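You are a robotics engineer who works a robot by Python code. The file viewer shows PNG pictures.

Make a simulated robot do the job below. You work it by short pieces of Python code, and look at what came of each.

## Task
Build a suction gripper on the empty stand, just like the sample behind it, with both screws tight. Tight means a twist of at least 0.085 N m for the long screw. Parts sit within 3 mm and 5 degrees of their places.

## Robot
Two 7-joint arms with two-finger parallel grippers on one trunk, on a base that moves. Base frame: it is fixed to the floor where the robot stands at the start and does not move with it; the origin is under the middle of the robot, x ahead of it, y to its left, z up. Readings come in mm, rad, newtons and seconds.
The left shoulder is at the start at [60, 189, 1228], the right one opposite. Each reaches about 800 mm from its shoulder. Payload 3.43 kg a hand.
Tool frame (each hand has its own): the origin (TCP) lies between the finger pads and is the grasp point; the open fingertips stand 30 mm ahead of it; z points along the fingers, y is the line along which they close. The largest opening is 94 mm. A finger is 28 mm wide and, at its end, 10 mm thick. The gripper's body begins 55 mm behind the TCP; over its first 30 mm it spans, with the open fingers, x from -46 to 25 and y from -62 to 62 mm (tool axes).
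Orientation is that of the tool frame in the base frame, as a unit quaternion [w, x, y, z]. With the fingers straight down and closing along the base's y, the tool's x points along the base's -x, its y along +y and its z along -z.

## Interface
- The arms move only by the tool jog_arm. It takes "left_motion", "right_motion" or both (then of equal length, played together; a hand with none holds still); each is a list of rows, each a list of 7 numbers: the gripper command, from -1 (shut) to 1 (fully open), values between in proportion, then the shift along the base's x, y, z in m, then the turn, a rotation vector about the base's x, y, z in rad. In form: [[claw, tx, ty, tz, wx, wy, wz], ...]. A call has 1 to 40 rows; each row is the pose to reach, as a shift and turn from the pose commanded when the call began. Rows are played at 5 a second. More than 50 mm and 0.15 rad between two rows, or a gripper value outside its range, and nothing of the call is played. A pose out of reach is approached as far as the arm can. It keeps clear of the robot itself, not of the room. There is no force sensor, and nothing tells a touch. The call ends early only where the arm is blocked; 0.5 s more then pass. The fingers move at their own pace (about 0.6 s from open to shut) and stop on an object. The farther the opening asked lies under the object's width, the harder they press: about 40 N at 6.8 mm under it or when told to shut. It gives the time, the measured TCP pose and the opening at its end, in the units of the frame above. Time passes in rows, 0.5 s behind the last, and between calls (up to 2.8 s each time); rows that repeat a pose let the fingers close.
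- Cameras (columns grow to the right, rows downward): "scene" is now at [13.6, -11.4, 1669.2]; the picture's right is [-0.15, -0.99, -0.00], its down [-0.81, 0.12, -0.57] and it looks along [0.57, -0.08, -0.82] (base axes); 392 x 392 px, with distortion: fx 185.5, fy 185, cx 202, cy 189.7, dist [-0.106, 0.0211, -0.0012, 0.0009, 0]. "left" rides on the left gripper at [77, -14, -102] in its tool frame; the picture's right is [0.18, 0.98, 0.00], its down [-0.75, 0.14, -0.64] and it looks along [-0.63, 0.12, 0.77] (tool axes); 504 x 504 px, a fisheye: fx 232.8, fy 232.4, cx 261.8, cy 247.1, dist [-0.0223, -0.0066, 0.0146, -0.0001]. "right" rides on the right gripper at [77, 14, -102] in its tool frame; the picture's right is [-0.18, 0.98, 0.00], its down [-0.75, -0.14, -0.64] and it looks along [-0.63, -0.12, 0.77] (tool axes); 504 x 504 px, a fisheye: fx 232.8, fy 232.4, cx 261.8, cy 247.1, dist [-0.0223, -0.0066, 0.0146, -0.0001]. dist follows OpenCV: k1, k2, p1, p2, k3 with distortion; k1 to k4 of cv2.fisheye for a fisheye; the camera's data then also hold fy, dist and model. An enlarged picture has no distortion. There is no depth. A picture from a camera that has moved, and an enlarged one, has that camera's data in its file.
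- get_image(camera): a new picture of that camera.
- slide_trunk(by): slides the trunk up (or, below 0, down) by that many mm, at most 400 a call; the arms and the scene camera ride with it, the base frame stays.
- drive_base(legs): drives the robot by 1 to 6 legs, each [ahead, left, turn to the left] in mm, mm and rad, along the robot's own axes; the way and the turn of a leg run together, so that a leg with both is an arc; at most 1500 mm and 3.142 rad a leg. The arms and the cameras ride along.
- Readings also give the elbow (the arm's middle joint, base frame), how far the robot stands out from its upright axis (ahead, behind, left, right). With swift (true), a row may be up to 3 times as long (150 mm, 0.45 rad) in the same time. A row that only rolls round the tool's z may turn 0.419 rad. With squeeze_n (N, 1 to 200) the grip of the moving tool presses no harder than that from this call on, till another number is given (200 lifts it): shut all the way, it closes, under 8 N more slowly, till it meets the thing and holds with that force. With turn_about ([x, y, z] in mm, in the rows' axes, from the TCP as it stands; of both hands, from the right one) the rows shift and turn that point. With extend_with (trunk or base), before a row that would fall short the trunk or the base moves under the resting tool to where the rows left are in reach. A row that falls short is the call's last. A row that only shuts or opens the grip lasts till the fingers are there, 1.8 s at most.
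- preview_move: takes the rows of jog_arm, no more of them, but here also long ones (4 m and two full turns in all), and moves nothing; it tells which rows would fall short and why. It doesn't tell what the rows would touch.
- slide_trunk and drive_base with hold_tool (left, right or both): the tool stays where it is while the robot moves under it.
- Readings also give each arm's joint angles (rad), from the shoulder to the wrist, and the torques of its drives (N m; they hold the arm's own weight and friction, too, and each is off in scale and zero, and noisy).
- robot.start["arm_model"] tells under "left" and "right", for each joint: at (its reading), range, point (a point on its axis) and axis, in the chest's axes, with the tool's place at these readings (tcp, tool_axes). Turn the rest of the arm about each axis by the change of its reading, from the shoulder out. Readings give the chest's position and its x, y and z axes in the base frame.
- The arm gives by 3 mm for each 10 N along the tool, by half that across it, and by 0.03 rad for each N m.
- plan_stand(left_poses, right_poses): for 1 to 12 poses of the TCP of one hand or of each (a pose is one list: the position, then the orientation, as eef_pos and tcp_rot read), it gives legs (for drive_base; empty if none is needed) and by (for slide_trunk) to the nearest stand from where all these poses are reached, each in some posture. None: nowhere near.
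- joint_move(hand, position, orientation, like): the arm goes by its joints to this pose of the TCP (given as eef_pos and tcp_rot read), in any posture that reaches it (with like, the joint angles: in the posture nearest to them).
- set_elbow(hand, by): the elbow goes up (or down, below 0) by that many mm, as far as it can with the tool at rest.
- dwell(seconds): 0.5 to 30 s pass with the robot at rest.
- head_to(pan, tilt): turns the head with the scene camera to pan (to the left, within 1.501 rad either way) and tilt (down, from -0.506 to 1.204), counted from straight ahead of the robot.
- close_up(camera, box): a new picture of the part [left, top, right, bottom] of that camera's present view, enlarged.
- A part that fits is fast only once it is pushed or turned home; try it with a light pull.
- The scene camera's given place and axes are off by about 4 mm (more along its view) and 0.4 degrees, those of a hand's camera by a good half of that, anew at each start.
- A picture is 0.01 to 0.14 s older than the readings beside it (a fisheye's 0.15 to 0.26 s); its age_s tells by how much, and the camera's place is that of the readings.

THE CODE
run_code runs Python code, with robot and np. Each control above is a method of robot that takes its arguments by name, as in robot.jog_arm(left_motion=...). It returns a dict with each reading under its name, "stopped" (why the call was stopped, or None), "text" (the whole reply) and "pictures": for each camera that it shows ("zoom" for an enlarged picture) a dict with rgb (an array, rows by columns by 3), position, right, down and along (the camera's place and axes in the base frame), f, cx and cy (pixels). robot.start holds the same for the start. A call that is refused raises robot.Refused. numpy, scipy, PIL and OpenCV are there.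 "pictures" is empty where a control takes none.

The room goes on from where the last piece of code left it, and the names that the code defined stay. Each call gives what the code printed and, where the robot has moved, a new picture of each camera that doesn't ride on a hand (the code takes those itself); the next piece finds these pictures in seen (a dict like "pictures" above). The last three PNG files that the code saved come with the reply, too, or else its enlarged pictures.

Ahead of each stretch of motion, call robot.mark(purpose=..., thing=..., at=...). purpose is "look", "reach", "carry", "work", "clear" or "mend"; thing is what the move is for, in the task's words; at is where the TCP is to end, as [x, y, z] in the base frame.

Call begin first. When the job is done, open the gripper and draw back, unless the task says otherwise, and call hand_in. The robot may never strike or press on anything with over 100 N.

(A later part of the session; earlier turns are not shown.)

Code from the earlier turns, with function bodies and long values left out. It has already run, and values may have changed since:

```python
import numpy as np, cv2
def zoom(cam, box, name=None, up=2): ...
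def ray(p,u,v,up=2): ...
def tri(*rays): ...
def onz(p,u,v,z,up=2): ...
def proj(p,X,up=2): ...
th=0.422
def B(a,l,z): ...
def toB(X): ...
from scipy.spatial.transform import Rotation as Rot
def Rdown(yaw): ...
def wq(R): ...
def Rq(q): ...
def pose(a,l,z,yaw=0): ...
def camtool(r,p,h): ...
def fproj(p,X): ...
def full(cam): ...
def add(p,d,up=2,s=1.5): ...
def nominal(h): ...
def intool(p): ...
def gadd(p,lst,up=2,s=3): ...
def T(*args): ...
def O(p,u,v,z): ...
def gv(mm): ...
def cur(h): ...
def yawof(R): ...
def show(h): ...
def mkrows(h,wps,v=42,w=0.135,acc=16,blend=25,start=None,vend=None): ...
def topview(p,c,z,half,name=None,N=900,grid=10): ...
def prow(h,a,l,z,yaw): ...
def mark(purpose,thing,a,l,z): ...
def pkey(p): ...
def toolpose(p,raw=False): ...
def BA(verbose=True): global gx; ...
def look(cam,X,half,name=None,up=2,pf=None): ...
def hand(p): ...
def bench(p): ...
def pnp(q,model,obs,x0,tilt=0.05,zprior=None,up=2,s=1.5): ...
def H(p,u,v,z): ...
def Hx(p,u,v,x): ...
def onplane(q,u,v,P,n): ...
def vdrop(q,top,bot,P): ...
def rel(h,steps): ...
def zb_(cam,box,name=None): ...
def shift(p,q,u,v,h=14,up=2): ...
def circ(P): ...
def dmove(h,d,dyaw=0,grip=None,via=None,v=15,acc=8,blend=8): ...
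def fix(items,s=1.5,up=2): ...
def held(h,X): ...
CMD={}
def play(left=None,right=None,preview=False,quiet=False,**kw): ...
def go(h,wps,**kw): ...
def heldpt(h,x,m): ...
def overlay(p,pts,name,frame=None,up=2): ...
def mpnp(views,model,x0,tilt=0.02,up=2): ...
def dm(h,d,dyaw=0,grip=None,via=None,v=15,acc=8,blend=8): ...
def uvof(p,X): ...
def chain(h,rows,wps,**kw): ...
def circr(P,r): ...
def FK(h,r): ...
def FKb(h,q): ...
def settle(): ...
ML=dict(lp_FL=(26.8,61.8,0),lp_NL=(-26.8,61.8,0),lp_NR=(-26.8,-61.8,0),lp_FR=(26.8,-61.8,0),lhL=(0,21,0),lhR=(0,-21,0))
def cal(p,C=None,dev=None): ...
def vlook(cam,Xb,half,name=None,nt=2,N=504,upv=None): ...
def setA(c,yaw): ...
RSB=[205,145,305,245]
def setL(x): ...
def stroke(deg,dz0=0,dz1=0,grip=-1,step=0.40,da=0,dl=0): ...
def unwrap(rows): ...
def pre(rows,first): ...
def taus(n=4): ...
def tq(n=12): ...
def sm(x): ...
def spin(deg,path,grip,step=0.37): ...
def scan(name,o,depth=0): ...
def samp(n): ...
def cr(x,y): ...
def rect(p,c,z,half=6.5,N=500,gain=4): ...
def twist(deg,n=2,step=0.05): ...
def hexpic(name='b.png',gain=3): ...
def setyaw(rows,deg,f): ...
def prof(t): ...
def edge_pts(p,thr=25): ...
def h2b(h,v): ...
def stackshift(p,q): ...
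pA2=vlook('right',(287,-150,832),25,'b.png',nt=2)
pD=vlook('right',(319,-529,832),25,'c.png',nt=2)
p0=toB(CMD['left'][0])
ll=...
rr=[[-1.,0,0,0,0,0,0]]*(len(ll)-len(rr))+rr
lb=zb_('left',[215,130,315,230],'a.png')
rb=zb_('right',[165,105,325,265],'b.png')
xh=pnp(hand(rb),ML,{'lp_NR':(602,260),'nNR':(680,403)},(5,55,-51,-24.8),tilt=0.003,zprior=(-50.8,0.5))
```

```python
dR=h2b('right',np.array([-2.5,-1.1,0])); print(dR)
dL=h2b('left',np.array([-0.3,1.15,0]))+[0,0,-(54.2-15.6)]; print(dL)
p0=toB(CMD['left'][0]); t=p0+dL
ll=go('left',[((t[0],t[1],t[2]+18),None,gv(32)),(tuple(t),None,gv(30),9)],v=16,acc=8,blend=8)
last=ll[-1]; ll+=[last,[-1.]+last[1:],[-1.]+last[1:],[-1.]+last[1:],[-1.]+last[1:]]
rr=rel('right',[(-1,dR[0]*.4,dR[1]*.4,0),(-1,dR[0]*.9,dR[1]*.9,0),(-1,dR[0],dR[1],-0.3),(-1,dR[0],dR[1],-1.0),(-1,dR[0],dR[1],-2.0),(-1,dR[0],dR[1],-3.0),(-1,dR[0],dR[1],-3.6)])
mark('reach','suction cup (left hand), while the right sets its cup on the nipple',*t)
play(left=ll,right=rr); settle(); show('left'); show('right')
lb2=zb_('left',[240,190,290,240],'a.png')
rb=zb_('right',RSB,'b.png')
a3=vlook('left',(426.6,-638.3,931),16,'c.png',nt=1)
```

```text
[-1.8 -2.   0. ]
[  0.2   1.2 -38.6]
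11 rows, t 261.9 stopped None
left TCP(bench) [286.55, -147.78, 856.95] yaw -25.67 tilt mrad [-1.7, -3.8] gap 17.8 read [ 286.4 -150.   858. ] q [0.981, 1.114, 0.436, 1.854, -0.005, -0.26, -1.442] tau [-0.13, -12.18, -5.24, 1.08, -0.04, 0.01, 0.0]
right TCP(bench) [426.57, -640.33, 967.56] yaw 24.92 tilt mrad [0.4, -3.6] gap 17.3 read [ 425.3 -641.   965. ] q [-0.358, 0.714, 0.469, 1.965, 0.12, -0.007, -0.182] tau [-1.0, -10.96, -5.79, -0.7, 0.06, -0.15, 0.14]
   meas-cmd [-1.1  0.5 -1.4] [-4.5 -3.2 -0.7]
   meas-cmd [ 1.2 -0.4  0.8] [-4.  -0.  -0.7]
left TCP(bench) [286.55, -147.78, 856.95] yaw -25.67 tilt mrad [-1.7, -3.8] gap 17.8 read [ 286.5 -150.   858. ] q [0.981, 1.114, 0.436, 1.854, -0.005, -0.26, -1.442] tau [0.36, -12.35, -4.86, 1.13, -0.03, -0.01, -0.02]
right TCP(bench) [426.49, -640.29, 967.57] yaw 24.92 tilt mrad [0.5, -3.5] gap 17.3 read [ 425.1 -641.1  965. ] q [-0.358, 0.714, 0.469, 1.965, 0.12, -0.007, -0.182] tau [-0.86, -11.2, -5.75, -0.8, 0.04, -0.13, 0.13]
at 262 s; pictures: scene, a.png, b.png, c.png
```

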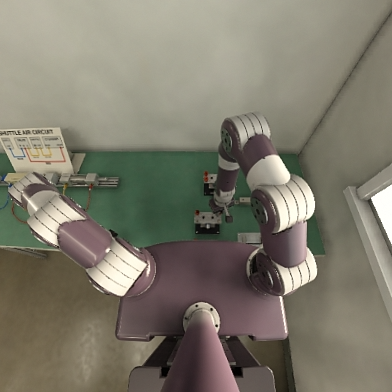

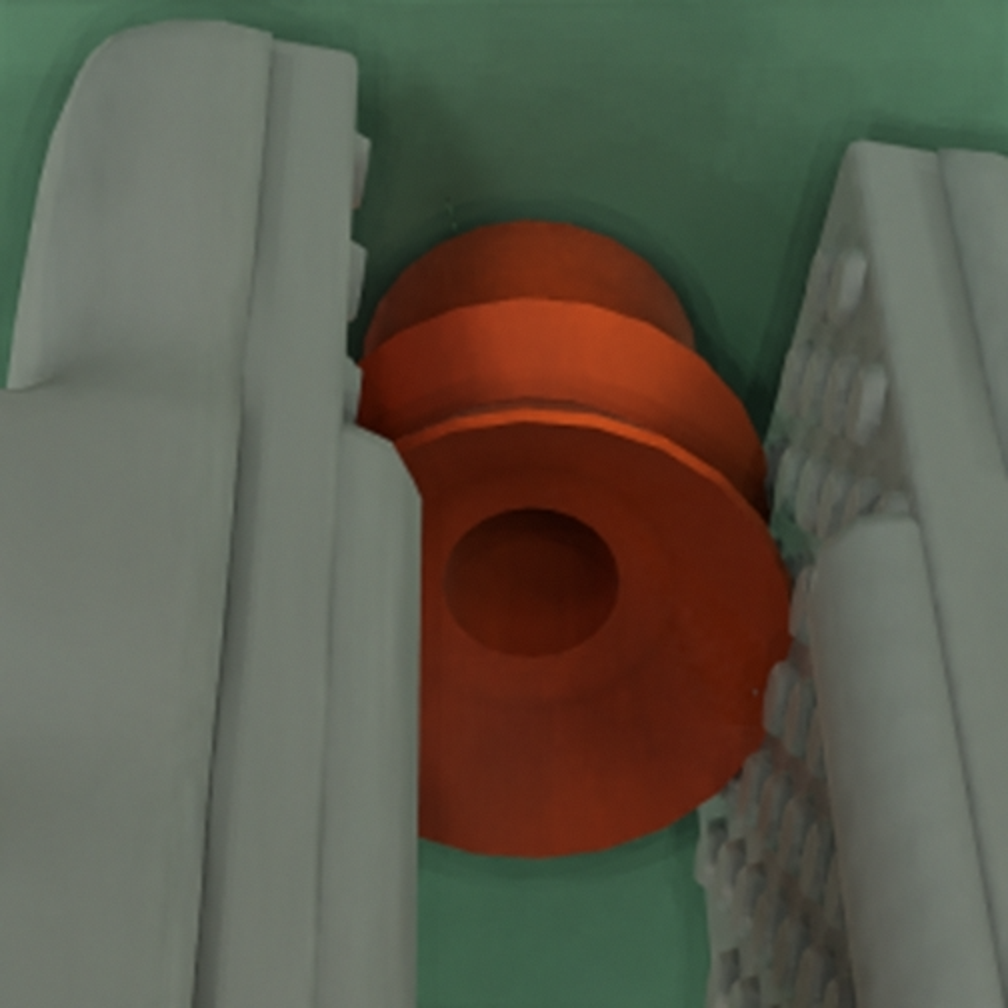

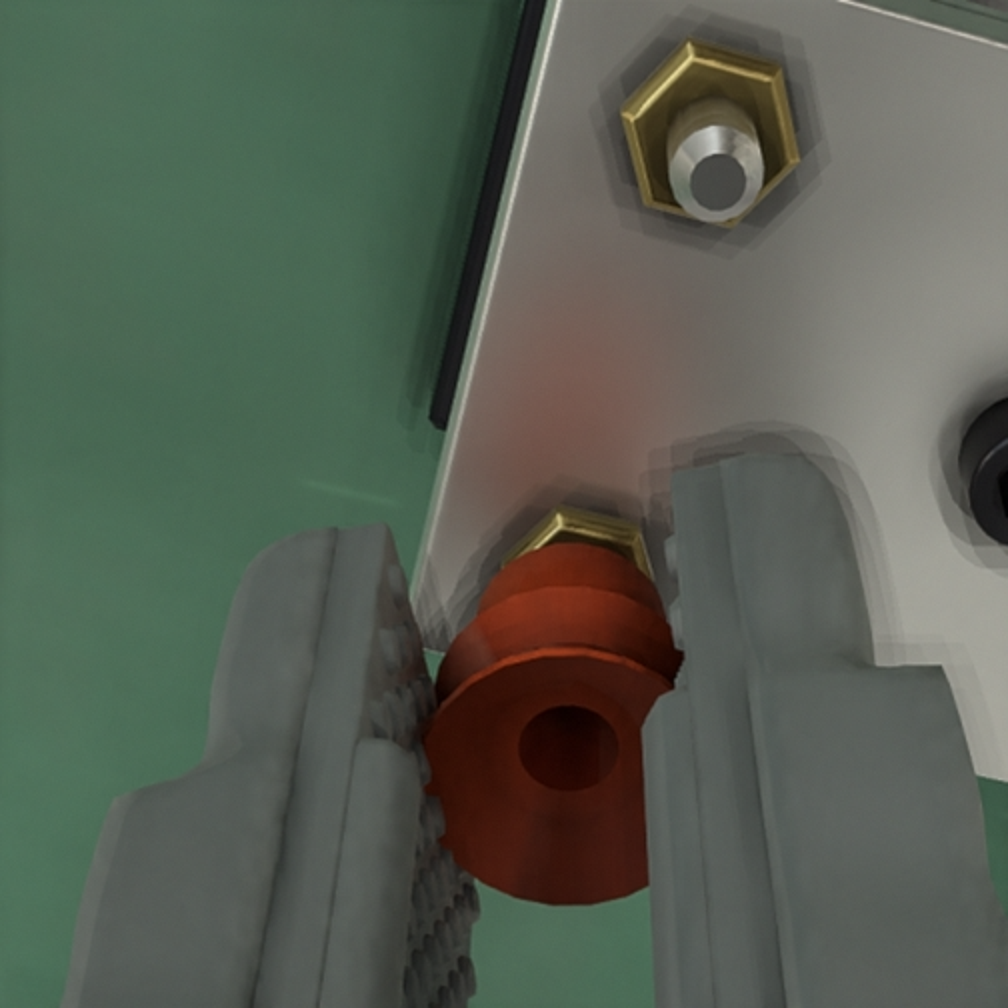

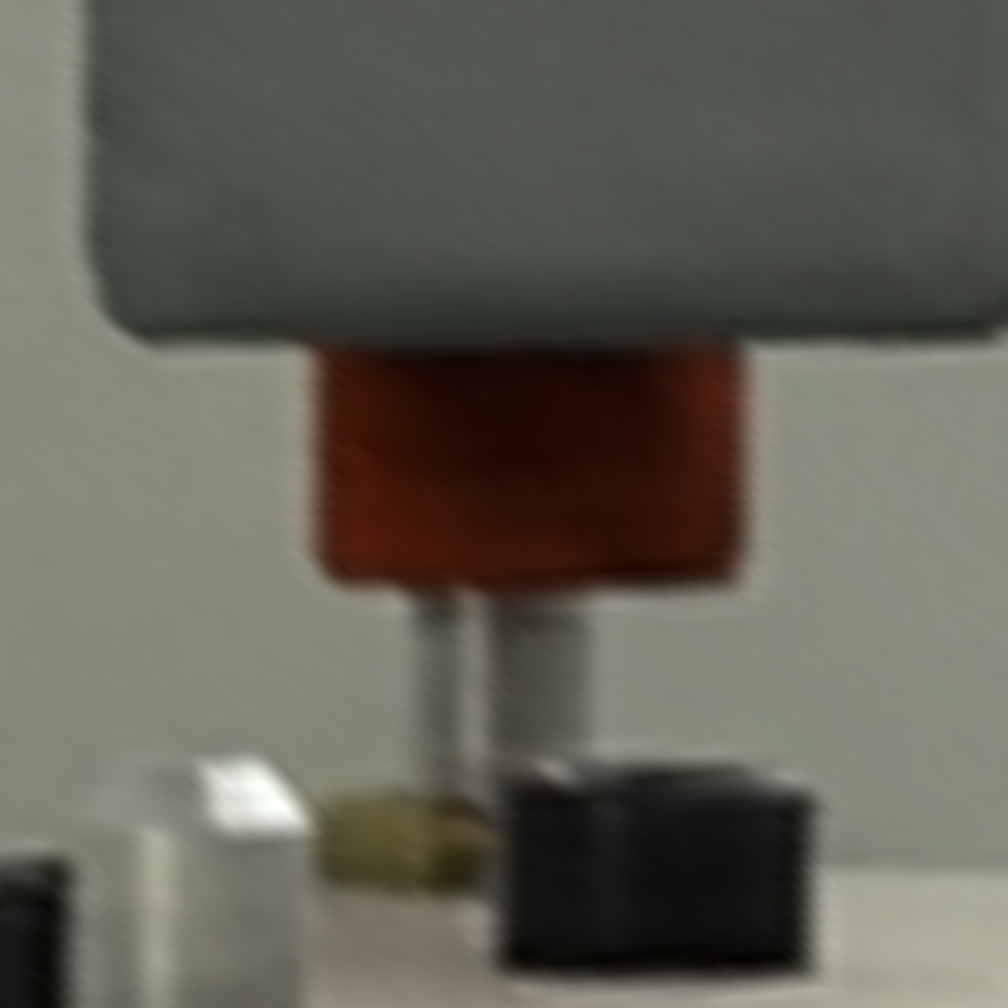

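```python
n=H(rb,718,182,-35.6); n=n+34*np.array([np.cos(np.radians(-25.0)),np.sin(np.radians(-25.0)),0]); print(n)
dR=h2b('right',np.array([0.7,0.6*(n[1]-0.3),0])); print(dR)
p0=toB(CMD['right'][0]); mark('work','suction cup: press it onto the nipple',p0[0]+dR[0],p0[1]+dR[1],p0[2]-7)
play(right=rel('right',[(-1,dR[0],dR[1],z) for z in (-0.8,-2.8,-5,-7,-8.6,-9.8,-10.4)])); settle(); show('right')
rb=zb_('right',RSB,'b.png')
a3=vlook('left',(426.6,-638.3,931),16,'c.png',nt=1)
sv=vlook('left',(412,-600,905),70,'a.png',nt=3)
```

```text
[  0.8   0.8 -35.6]
[0.5 0.6 0. ]
7 rows, t 264.1 stopped None
right TCP(bench) [427.66, -638.74, 959.32] yaw 24.91 tilt mrad [-0.2, -3.4] gap 17.3 read [ 425.2 -639.9  959.3] q [-0.36, 0.744, 0.461, 1.955, 0.068, -0.017, -0.127] tau [-1.23, -8.65, -4.23, -1.16, 0.23, -0.36, 0.02]
   meas-cmd [1.5 0.7 2.7] [-2.8  0.6 -0.6]
right TCP(bench) [427.71, -638.82, 959.33] yaw 24.93 tilt mrad [-0.1, -3.0] gap 17.3 read [ 425.3 -639.9  959.3] q [-0.36, 0.742, 0.464, 1.951, 0.059, -0.016, -0.12] tau [-1.48, -8.81, -4.23, -0.94, 0.06, -0.37, 0.12]
at 265 s; pictures: scene, b.png, c.png, a.png
```

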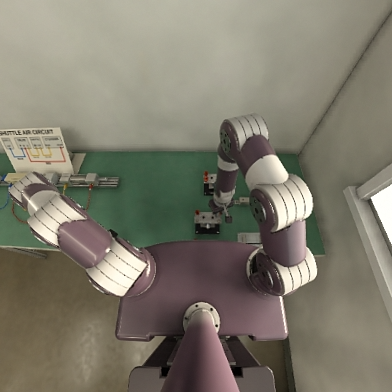

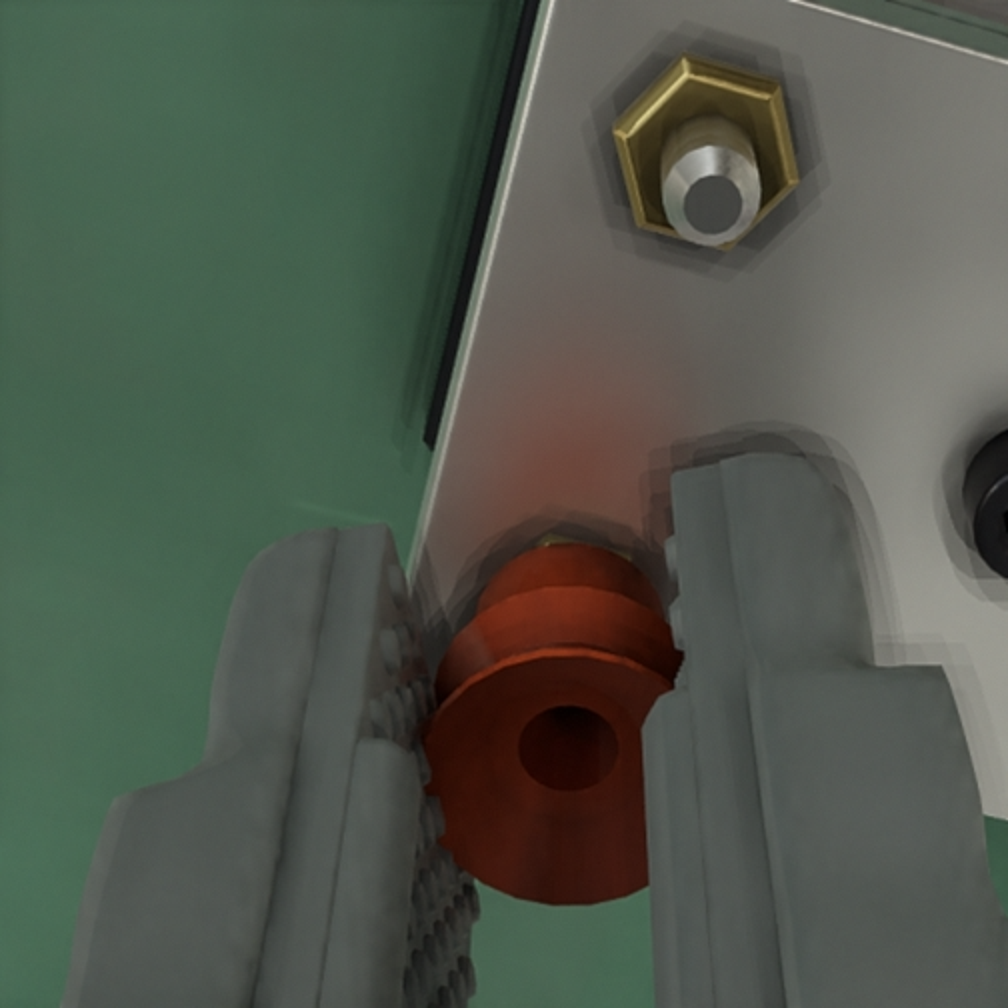

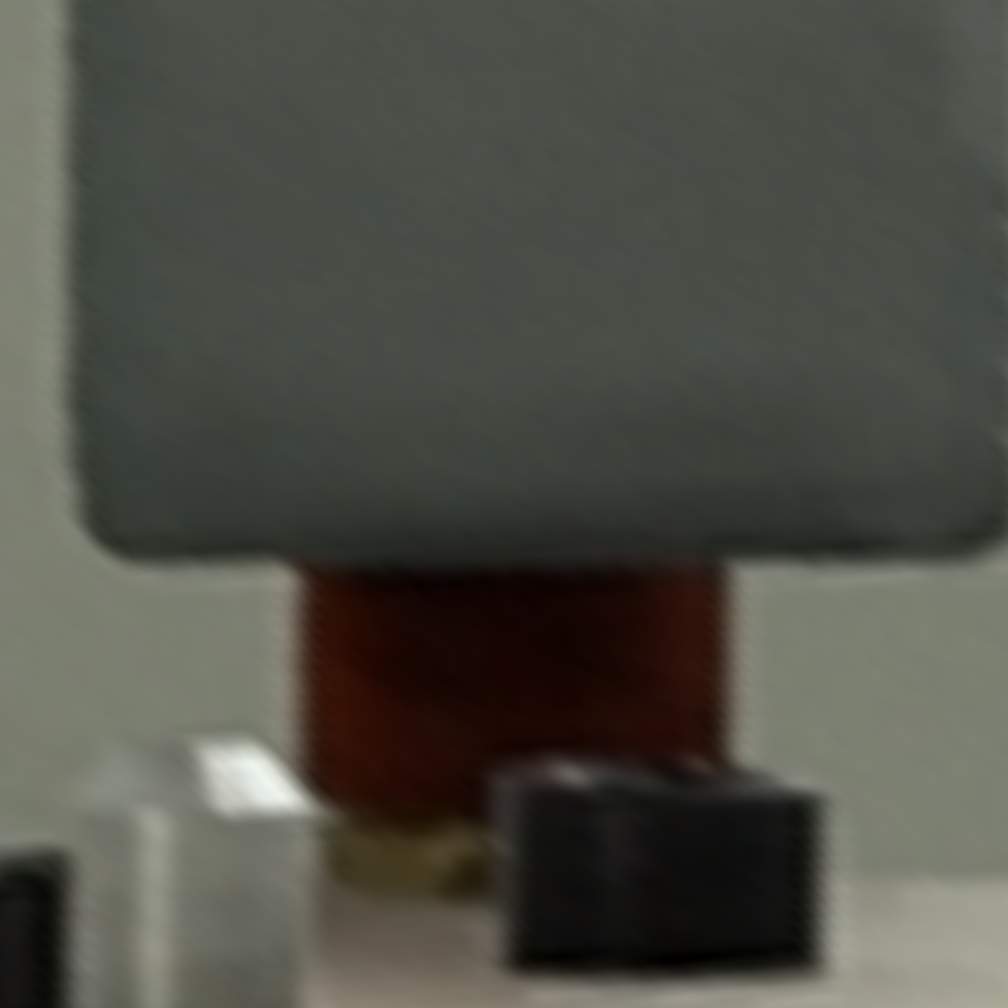

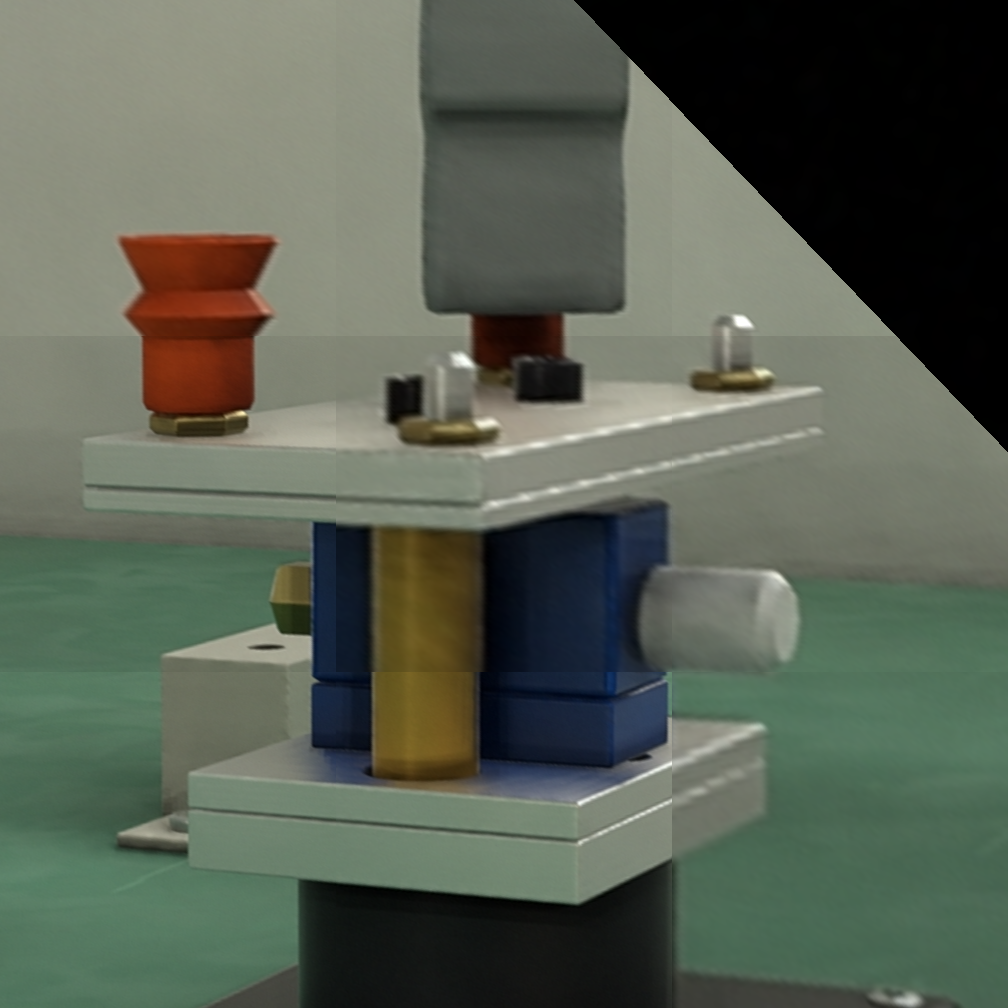

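```python
mark('work','suction cup: light pull to check it',427,-638.8,960.5)
rb0=rb
play(right=rel('right',[(-1,0,0,z) for z in (1.6,3.3,4.5,5.0)])); settle(); show('right')
rb=zb_('right',RSB,'b.png')
a3=vlook('left',(426.6,-638.3,931),16,'c.png',nt=1)
print('plate against the hand:',shift(rb0,rb,712,200),shift(rb0,rb,660,100))
```

```text
4 rows, t 265.7 stopped None
right TCP(bench) [427.69, -639.03, 959.37] yaw 24.91 tilt mrad [0.4, -3.1] gap 17.3 read [ 425.2 -640.1  959.4] q [-0.36, 0.74, 0.461, 1.96, 0.066, -0.023, -0.126] tau [-1.01, -12.25, -5.59, -0.87, -0.02, 0.06, 0.13]
   meas-cmd [ 1.1  0.3 -2.9] [-1.8 -0.2 -0.4]
right TCP(bench) [427.5, -638.67, 959.44] yaw 24.89 tilt mrad [0.0, -3.2] gap 17.3 read [ 425.1 -639.7  959.5] q [-0.361, 0.744, 0.457, 1.962, 0.068, -0.021, -0.127] tau [-1.42, -11.7, -6.4, -0.67, -0.03, -0.06, 0.16]
plate against the hand: [-2.28, -1.47, 0.98] [-3.95, 0.02, 1.0]
at 266 s; pictures: scene, b.png, c.png
```

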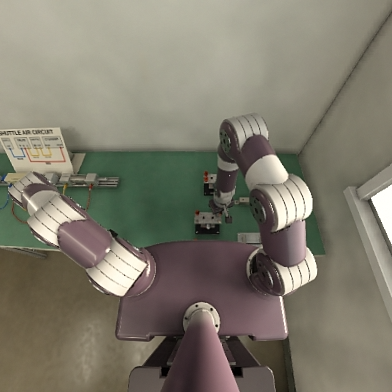

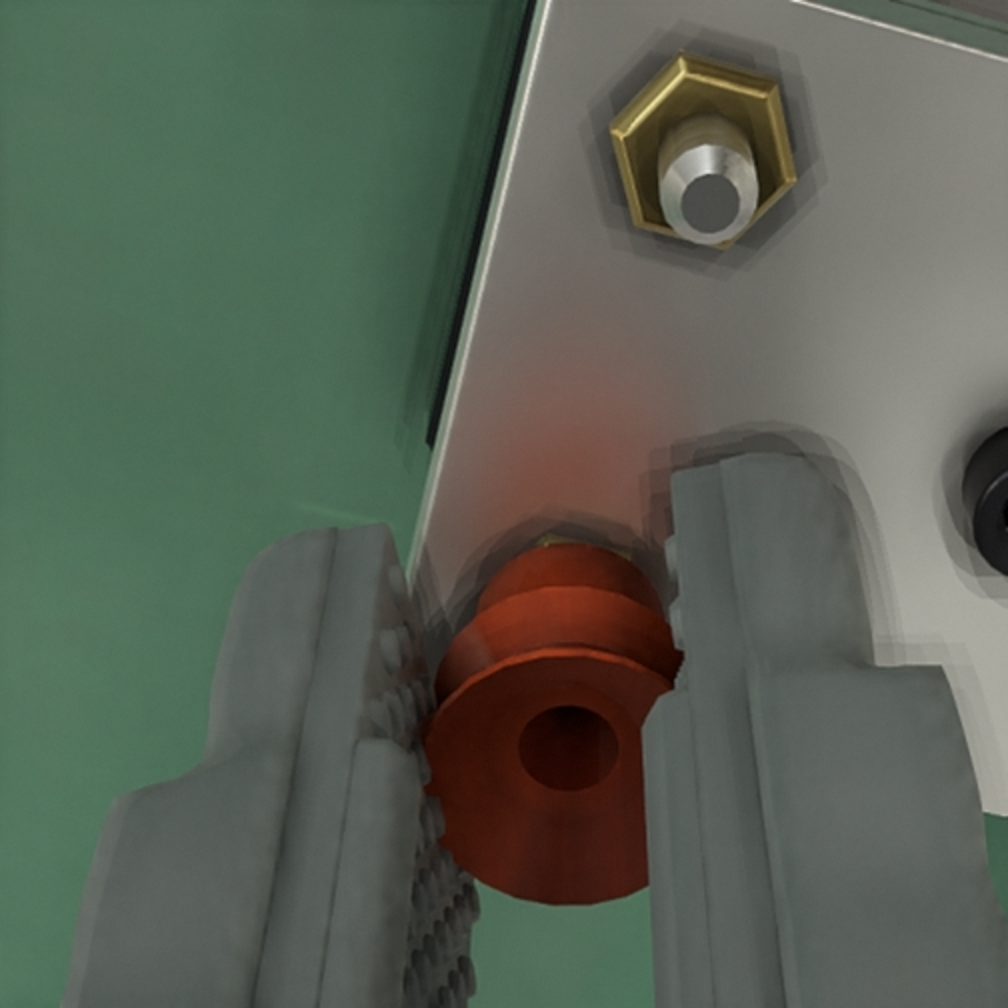

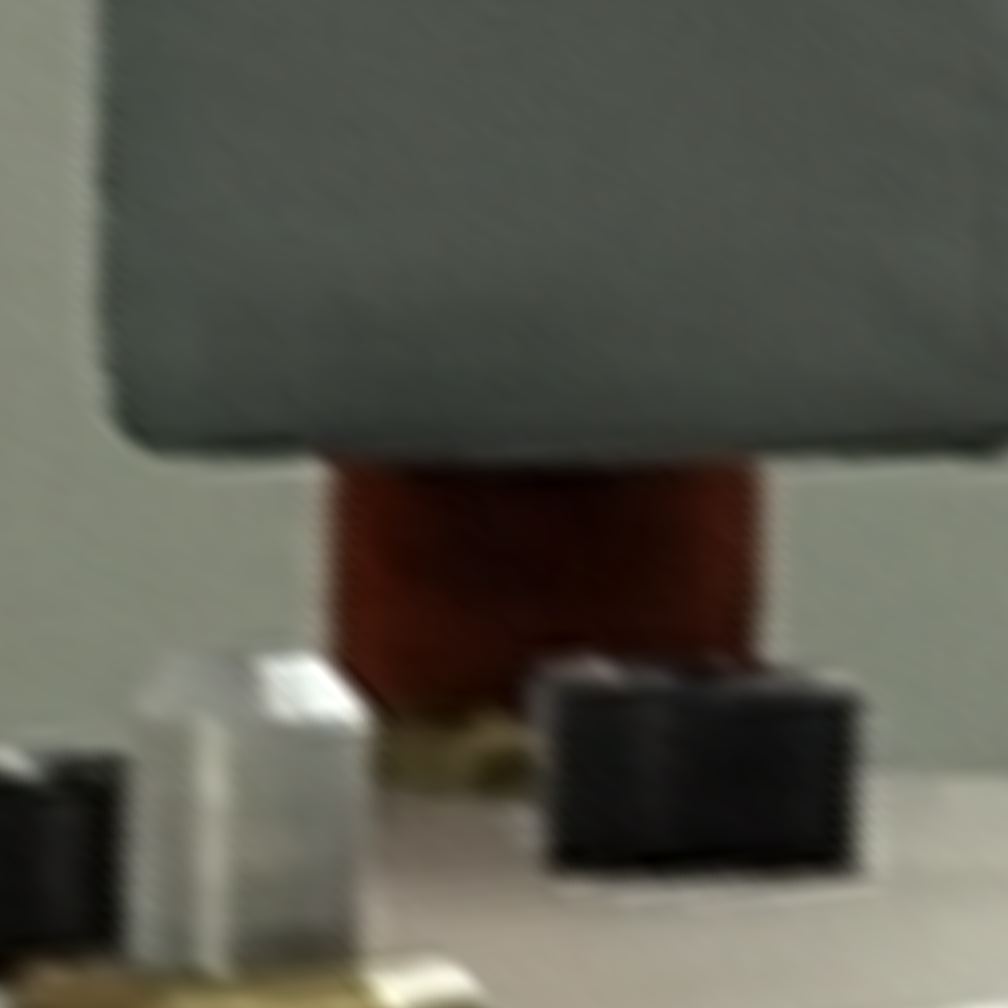

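```python
rimA=[(395,445),(450,418),(532,407),(620,422),(720,470),(790,590),(745,770),(680,825),(610,850),(532,858),(420,835)]
holeA=[(443,582),(531,508),(619,582),(531,657)]
footA=[(368,335),(410,268),(470,232),(532,221),(605,236),(662,282),(693,340)]
for z in (-14.5,-15.5): print('rim',z,circ([H(lb2,u,v,z) for u,v in rimA]),'hole',circ([H(lb2,u,v,z-4.3) for u,v in holeA]),'foot',circ([H(lb2,u,v,z-20.7) for u,v in footA]))
mark('clear','suction cup: let go of it',427,-638.8,990)
play(right=rel('right',[(-1,0,0,-1.0),(-1,0,0,-1.9),(gv(27),0,0,-1.9)]),quiet=True)
p0=toB(CMD['right'][0]); q0=toB(CMD['left'][0])
rr=go('right',[((p0[0],p0[1],988),None,None,12),((335,-560,988),0,gv(32)),((319,-531,960),0,gv(36)),((319.3,-531,897),0,gv(36),22)],v=32,acc=10,blend=20)
ll=go('left',[((q0[0],q0[1],905),None,None,22),((400,-330,925),None,None)],v=32,acc=9,blend=25)
print(len(ll),len(rr))
r=play(left=ll,right=rr,preview=True)
```

```text
rim -14.5 [0.93, -0.21, 10.03, 0.13] hole [1.04, -0.17, 3.37, 0.01] foot [1.23, 0.06, 6.88, 0.04]
rim -15.5 [1.59, -0.06, 10.11, 0.13] hole [1.68, -0.03, 3.4, 0.01] foot [1.79, 0.19, 6.93, 0.04]
13 13
13 rows; right hand would fall short: row 8 (row 8: the arm would meet the robot's body; short by 15.0 mm and 0.017 rad; another posture of the arm reaches the last pose; with extend_with the robot looks for a place from which the rows are in reach)
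at 267 s; pictures: scene
```

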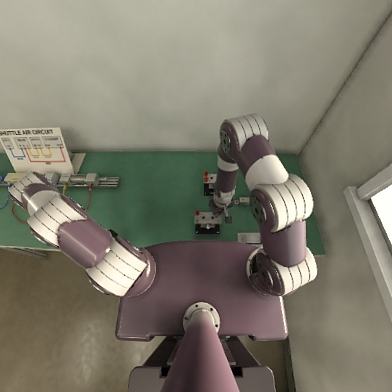

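```python
for via,yw in [([(345,-625,985),(328,-590,925)],0),([(345,-625,985),(328,-590,925)],10)]:
    rr=go('right',[((p0[0],p0[1],988),None,None,12),(via[0],(25+yw)/2,gv(32)),(via[1],yw,gv(36)),((319.3,-531,897),yw,gv(36),22),((319.3,-531,858),yw,gv(36),22)],v=32,acc=10,blend=20)
    play(right=rr,preview=True)
def pose(a,l,z,yw):
    q=Rdown(th+np.radians(yw)).as_quat(); return [float(v) for v in B(a,l,z)]+[float(q[3]),float(q[0]),float(q[1]),float(q[2])]
print(robot.plan_stand(right_poses=[pose(319.5,-531,858,0),pose(319.5,-531,900,0),pose(335,-580,975,0),pose(392.6,-638,975,15)])['text'])
```

```text
15 rows; every row is in reach
15 rows; every row is in reach
legs: []
by: 0.0
at 267 s; pictures: scene
```

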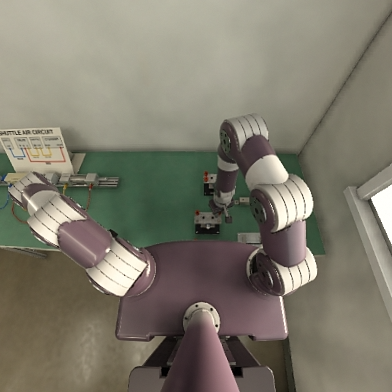

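```python
rr=go('right',[((p0[0],p0[1],988),None,None,12),((345,-625,985),12,gv(32)),((326,-590,925),0,gv(36)),((319.3,-530.5,897),0,gv(36),22)],v=32,acc=10,blend=20)
mark('reach','suction cup in front of the stand',319.3,-530.5,897)
play(left=ll,right=rr); settle(); show('right'); show('left')
rb=zb_('right',[205,130,305,230],'a.png')
sv=vlook('left',(390,-580,915),100,'b.png',nt=4)
```

```text
13 rows, t 270.1 stopped None
left TCP(bench) [399.61, -330.47, 925.11] yaw -25.69 tilt mrad [-2.4, 0.4] gap 17.8 read [ 400.  -331.   925.8] q [0.138, 0.871, 0.452, 2.032, 0.002, -0.209, -0.606] tau [0.36, -11.68, -5.41, 0.76, -0.09, -0.01, 0.03]
right TCP(bench) [319.42, -531.61, 896.46] yaw 0.12 tilt mrad [0.5, -1.8] gap 35.4 read [ 318.8 -532.5  896.5] q [-0.895, 0.885, 0.6, 1.813, 0.012, -0.157, 0.895] tau [-0.55, -11.83, -4.88, 0.26, 0.04, -0.2, 0.12]
   meas-cmd [-0.4 -0.5  0.1] [ 0.8 -1.8 -0.8]
   meas-cmd [ 0.1 -1.1 -0.5] [-1.8 -0.5  2. ]
right TCP(bench) [318.97, -529.9, 896.29] yaw 0.08 tilt mrad [-0.2, -0.2] gap 35.4 read [ 317.4 -530.   896.5] q [-0.897, 0.885, 0.599, 1.812, 0.009, -0.155, 0.902] tau [-0.75, -11.55, -4.87, -0.05, 0.02, -0.11, 0.14]
left TCP(bench) [399.43, -330.34, 925.01] yaw -25.66 tilt mrad [-2.4, 0.4] gap 17.8 read [ 399.8 -330.9  925.7] q [0.138, 0.871, 0.452, 2.032, 0.002, -0.209, -0.606] tau [0.0, -11.54, -5.45, 0.56, -0.05, 0.0, -0.05]
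at 271 s; pictures: scene, a.png, b.png
```

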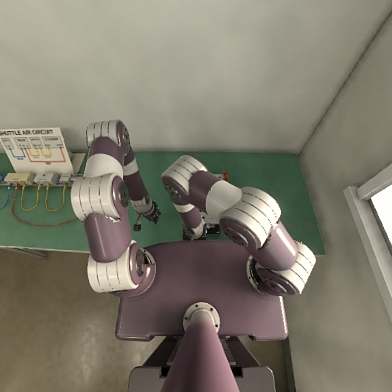

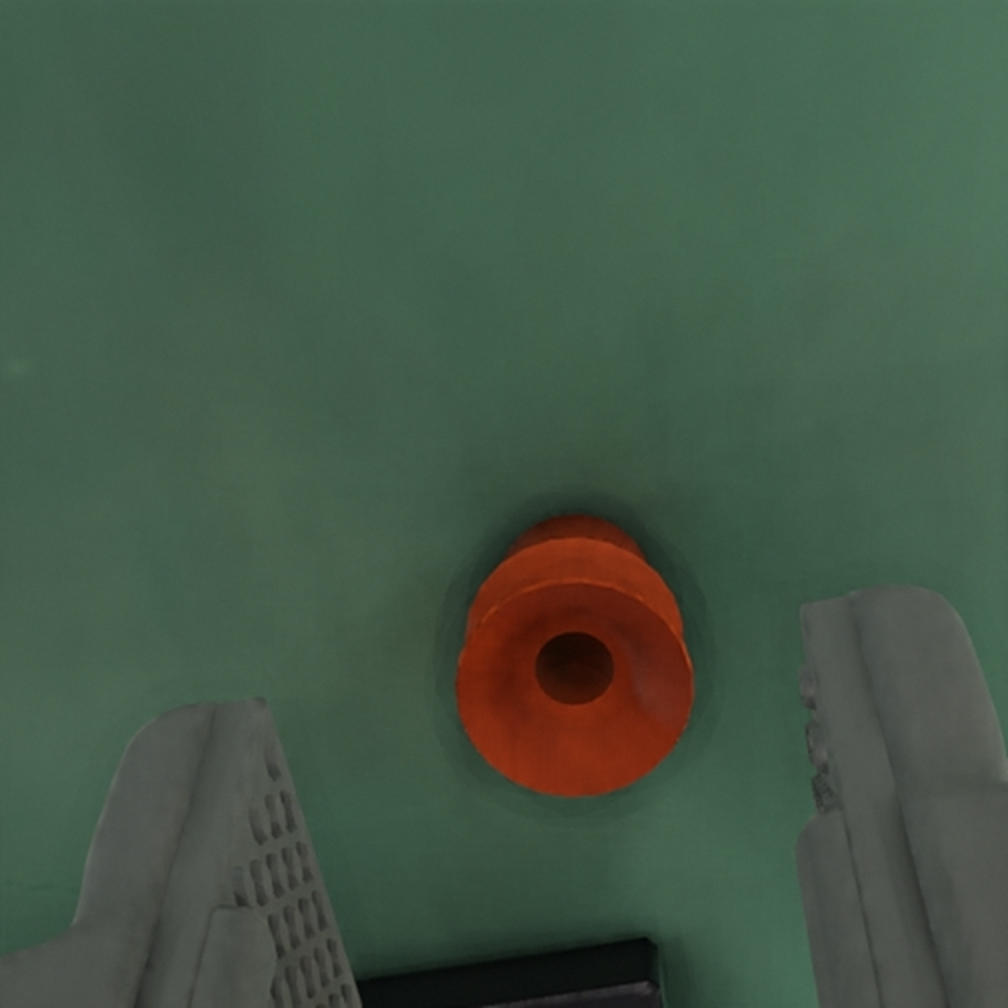

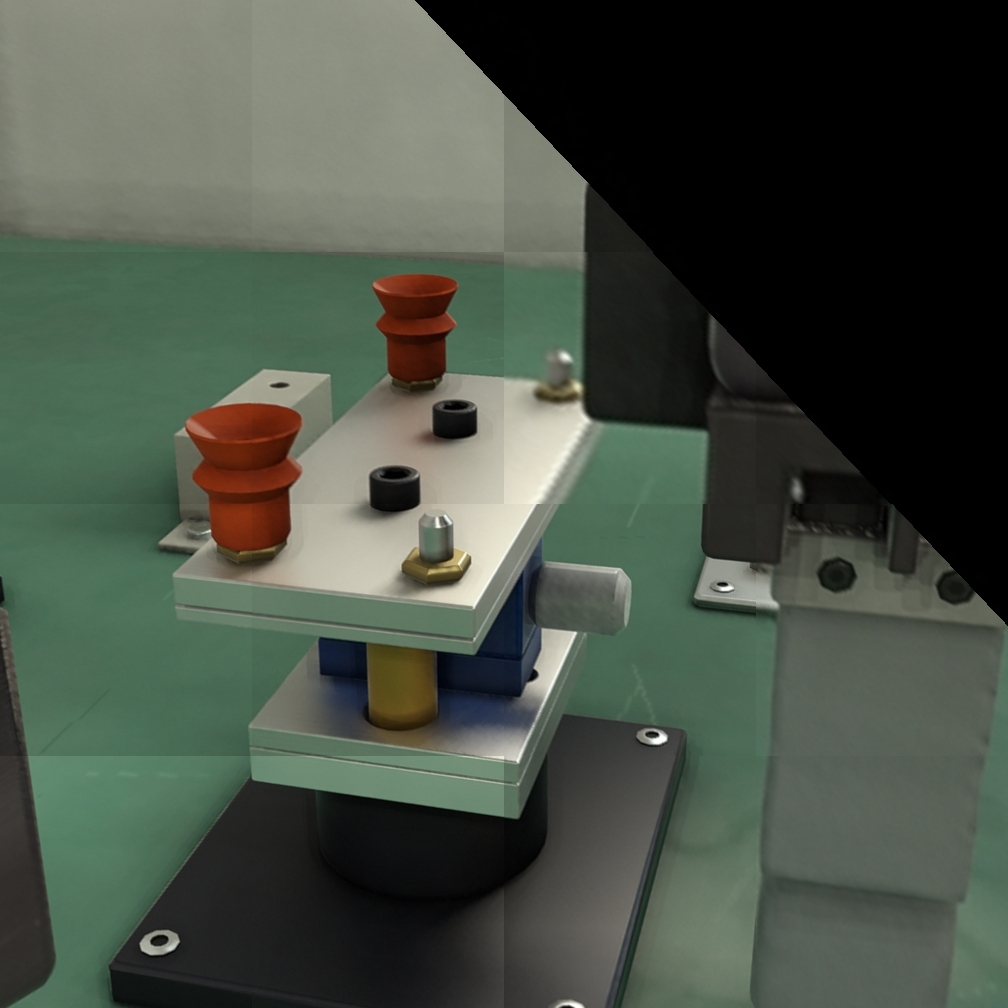

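```python
rimD=[(457,690),(490,611),(575,580),(660,611),(694,688),(660,765),(576,798),(492,768)]
c=circ([H(rb,u,v,-54) for u,v in rimD]); print(c)
d=h2b('right',np.array([c[0],c[1],0]))+[0,0,-(54-15.8)]; t=toB(CMD['right'][0])+d; print(t)
mark('reach','suction cup in front of the stand',*t)
rows=go('right',[((t[0],t[1],t[2]+18),None,gv(32)),(tuple(t),None,gv(30),9)],v=16,acc=8,blend=8)
last=rows[-1]; rows+=[last,[-1.]+last[1:],[-1.]+last[1:]]
play(right=rows)
rd=zb_('right',[233,190,283,240],'a.png')
rr=go('right',[((t[0],t[1]-4,900),None,None,22),((326,-595,935),3,None),((345,-630,980),12,None),((389,-637.5,979),15,None),((392.3,-638.2,971.5),15,None,8)],v=30,acc=10,blend=18)
r=play(right=rr,preview=True)
```

```text
[1.86, 0.48, 9.89, 0.06]
[ 321.2 -530.3  858.7]
8 rows, t 272.5 stopped None
right TCP(bench) [319.67, -531.35, 859.61] yaw 0.17 tilt mrad [-0.8, 1.7] gap 17.6 read [ 320.4 -532.3  858.9] q [-0.887, 1.011, 0.611, 1.702, -0.005, -0.183, 0.904] tau [-0.97, -11.59, -4.62, 0.22, 0.08, -0.16, 0.13]
   meas-cmd [-1.5 -1.1  0.9] [2.1 0.9 2.4]
12 rows; every row is in reach
at 273 s; pictures: scene, a.png
```

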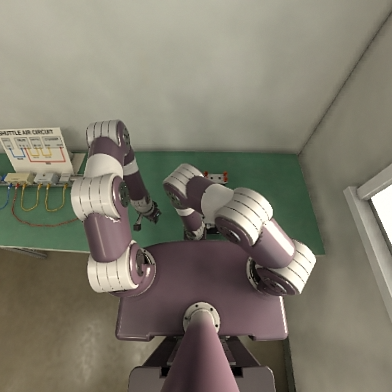

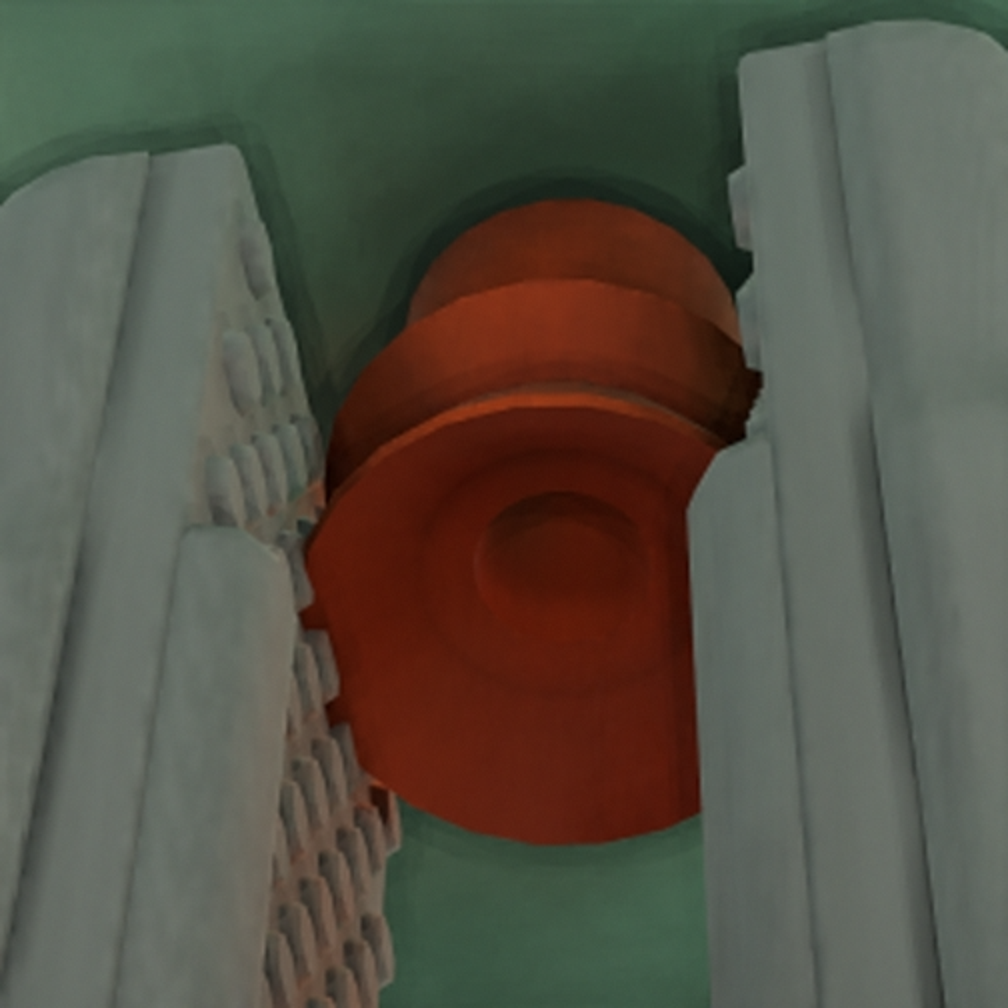

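```python
holeD=[(474,567),(561,492),(649,567),(561,642)]; footD=[(408,320),(445,245),(505,210),(570,199),(640,215),(700,262),(738,335)]
print('hole',circ([H(rd,u,v,-20.4) for u,v in holeD]),'foot',circ([H(rd,u,v,-36.8) for u,v in footD]))
mark('carry','suction cup: onto the near right nipple',392.3,-638.2,971.5)
play(right=rr); settle(); show('right')
rb=zb_('right',[190,125,320,255],'a.png')
a3=vlook('left',(392.6,-638.3,931),16,'b.png',nt=1)
sv=vlook('left',(405,-590,915),60,'c.png',nt=3)
```

```text
hole [0.83, 0.2, 3.33, 0.02] foot [0.92, 0.49, 6.85, 0.1]
12 rows, t 275.2 stopped None
right TCP(bench) [392.61, -638.65, 971.58] yaw 14.89 tilt mrad [-0.0, -2.2] gap 17.6 read [ 392.  -637.8  970.8] q [-0.41, 0.618, 0.586, 2.012, 0.007, -0.073, 0.159] tau [-1.18, -10.88, -5.18, -0.1, 0.09, -0.16, 0.08]
   meas-cmd [ 0.3 -0.5  0.1] [-2.2  0.  -1.8]
right TCP(bench) [392.34, -638.58, 971.83] yaw 14.92 tilt mrad [0.5, -2.1] gap 17.6 read [ 391.6 -637.8  971. ] q [-0.412, 0.616, 0.586, 2.012, 0.009, -0.075, 0.159] tau [-0.93, -10.1, -5.35, -0.36, 0.02, -0.06, 0.13]
at 276 s; pictures: scene, a.png, b.png, c.png
```

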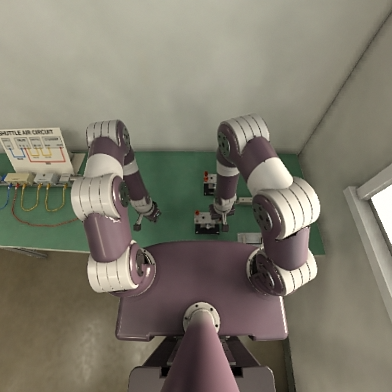

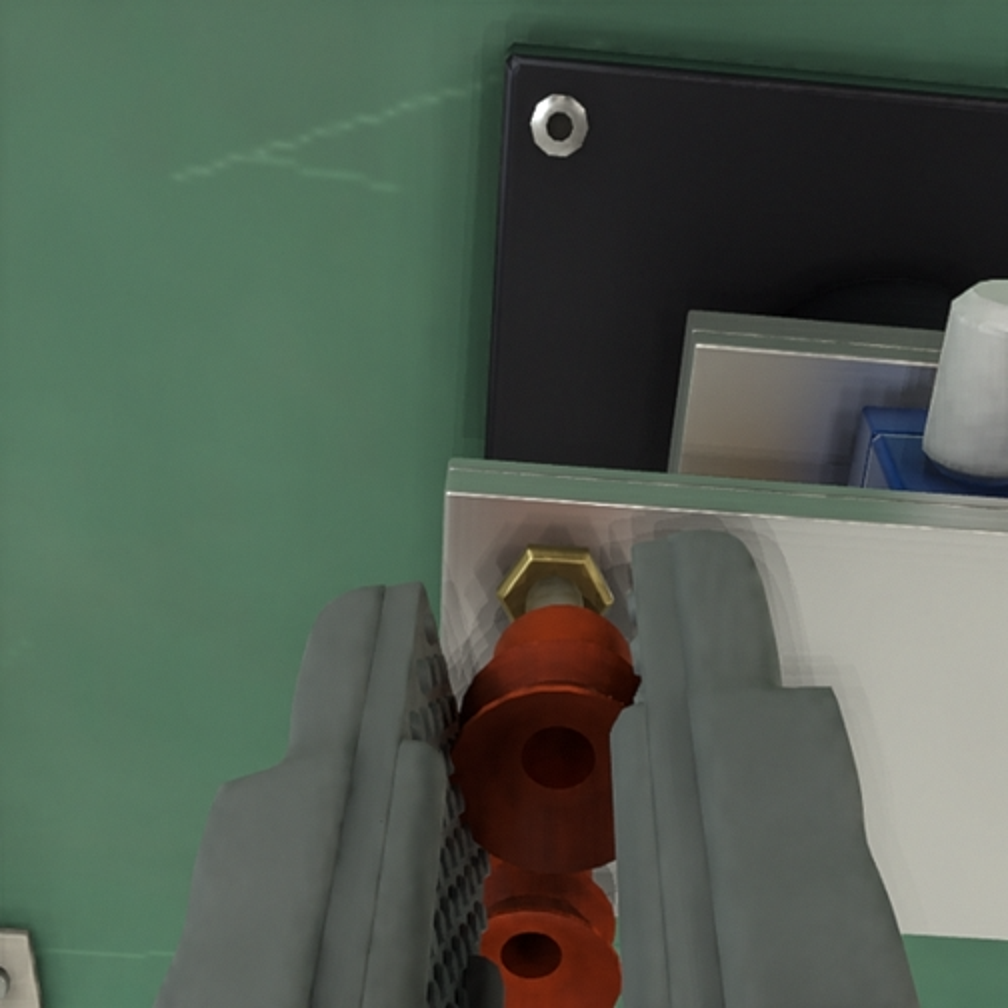

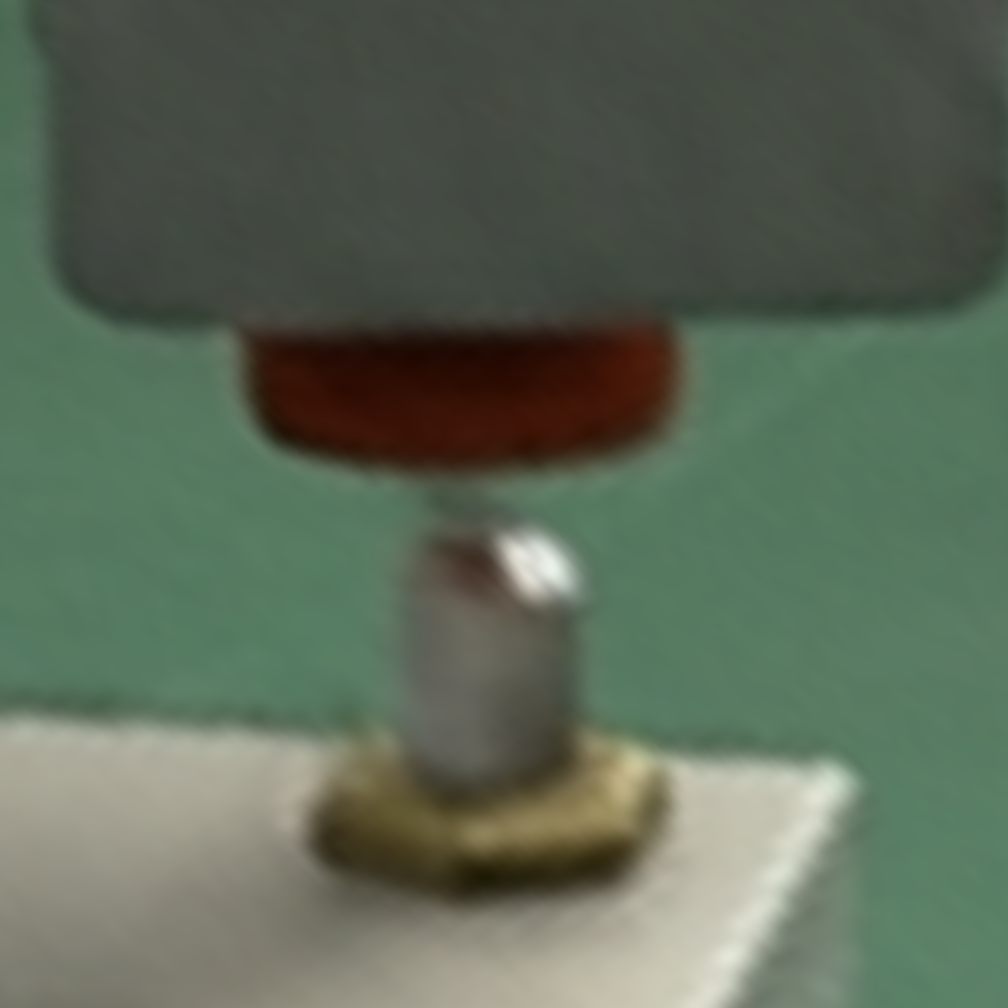

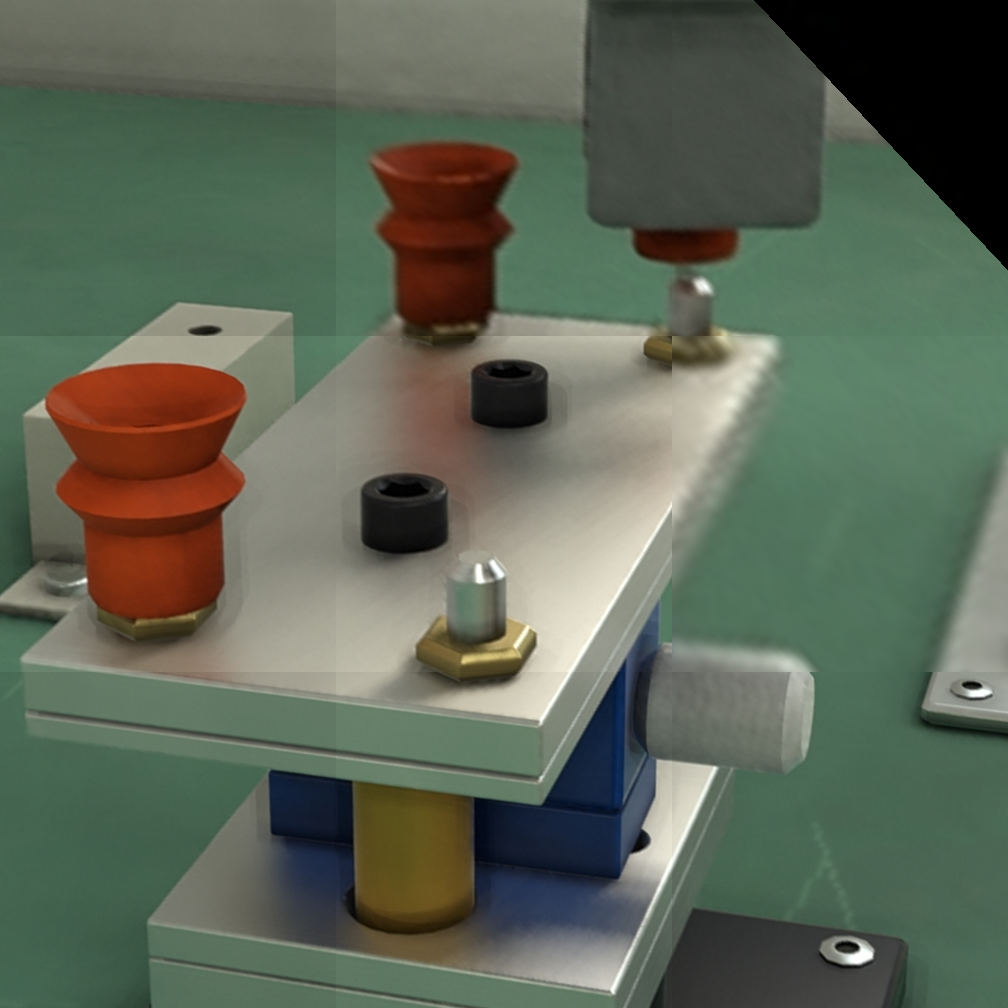

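```python
hc=(H(rb,499,594,-50)+H(rb,613,600,-50))/2; print(hc)
dR=h2b('right',np.array([-0.7,hc[1]-0.3,0])); print(dR)
if np.linalg.norm(dR)<2.0:
    p0=toB(CMD['right'][0]); mark('work','suction cup: press it onto the nipple',p0[0]+dR[0],p0[1]+dR[1],p0[2]-12.2)
    play(right=rel('right',[(-1,dR[0]*k,dR[1]*k,z) for k,z in ((0.7,-1.0),(1,-3),(1,-5.3),(1,-7.8),(1,-10.3),(1,-12.4),(1,-14),(1,-15),(1,-15.5))])); settle(); show('right')
    rb=zb_('right',[190,125,320,255],'a.png')
    a3=vlook('left',(392.6,-638.3,931),16,'b.png',nt=1)
    sv=vlook('left',(405,-590,915),60,'c.png',nt=3)
```

```text
[  0.    0.2 -50. ]
[-0.6 -0.3  0. ]
9 rows, t 277.6 stopped None
right TCP(bench) [391.57, -638.62, 960.91] yaw 14.81 tilt mrad [-1.0, -1.8] gap 17.6 read [ 390.  -639.1  959.1] q [-0.412, 0.656, 0.599, 1.983, 0.009, -0.094, 0.157] tau [-1.87, -7.15, -4.34, -2.36, -0.02, -1.07, 0.15]
   meas-cmd [-0.2 -0.   4.9] [-1.2  1.  -2.8]
right TCP(bench) [391.58, -638.64, 960.95] yaw 14.83 tilt mrad [-0.6, -1.3] gap 17.6 read [ 390.  -639.1  959.1] q [-0.41, 0.656, 0.599, 1.983, 0.007, -0.094, 0.159] tau [-1.87, -7.64, -4.67, -2.25, 0.05, -0.85, 0.09]
at 278 s; pictures: scene, a.png, b.png, c.png
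```

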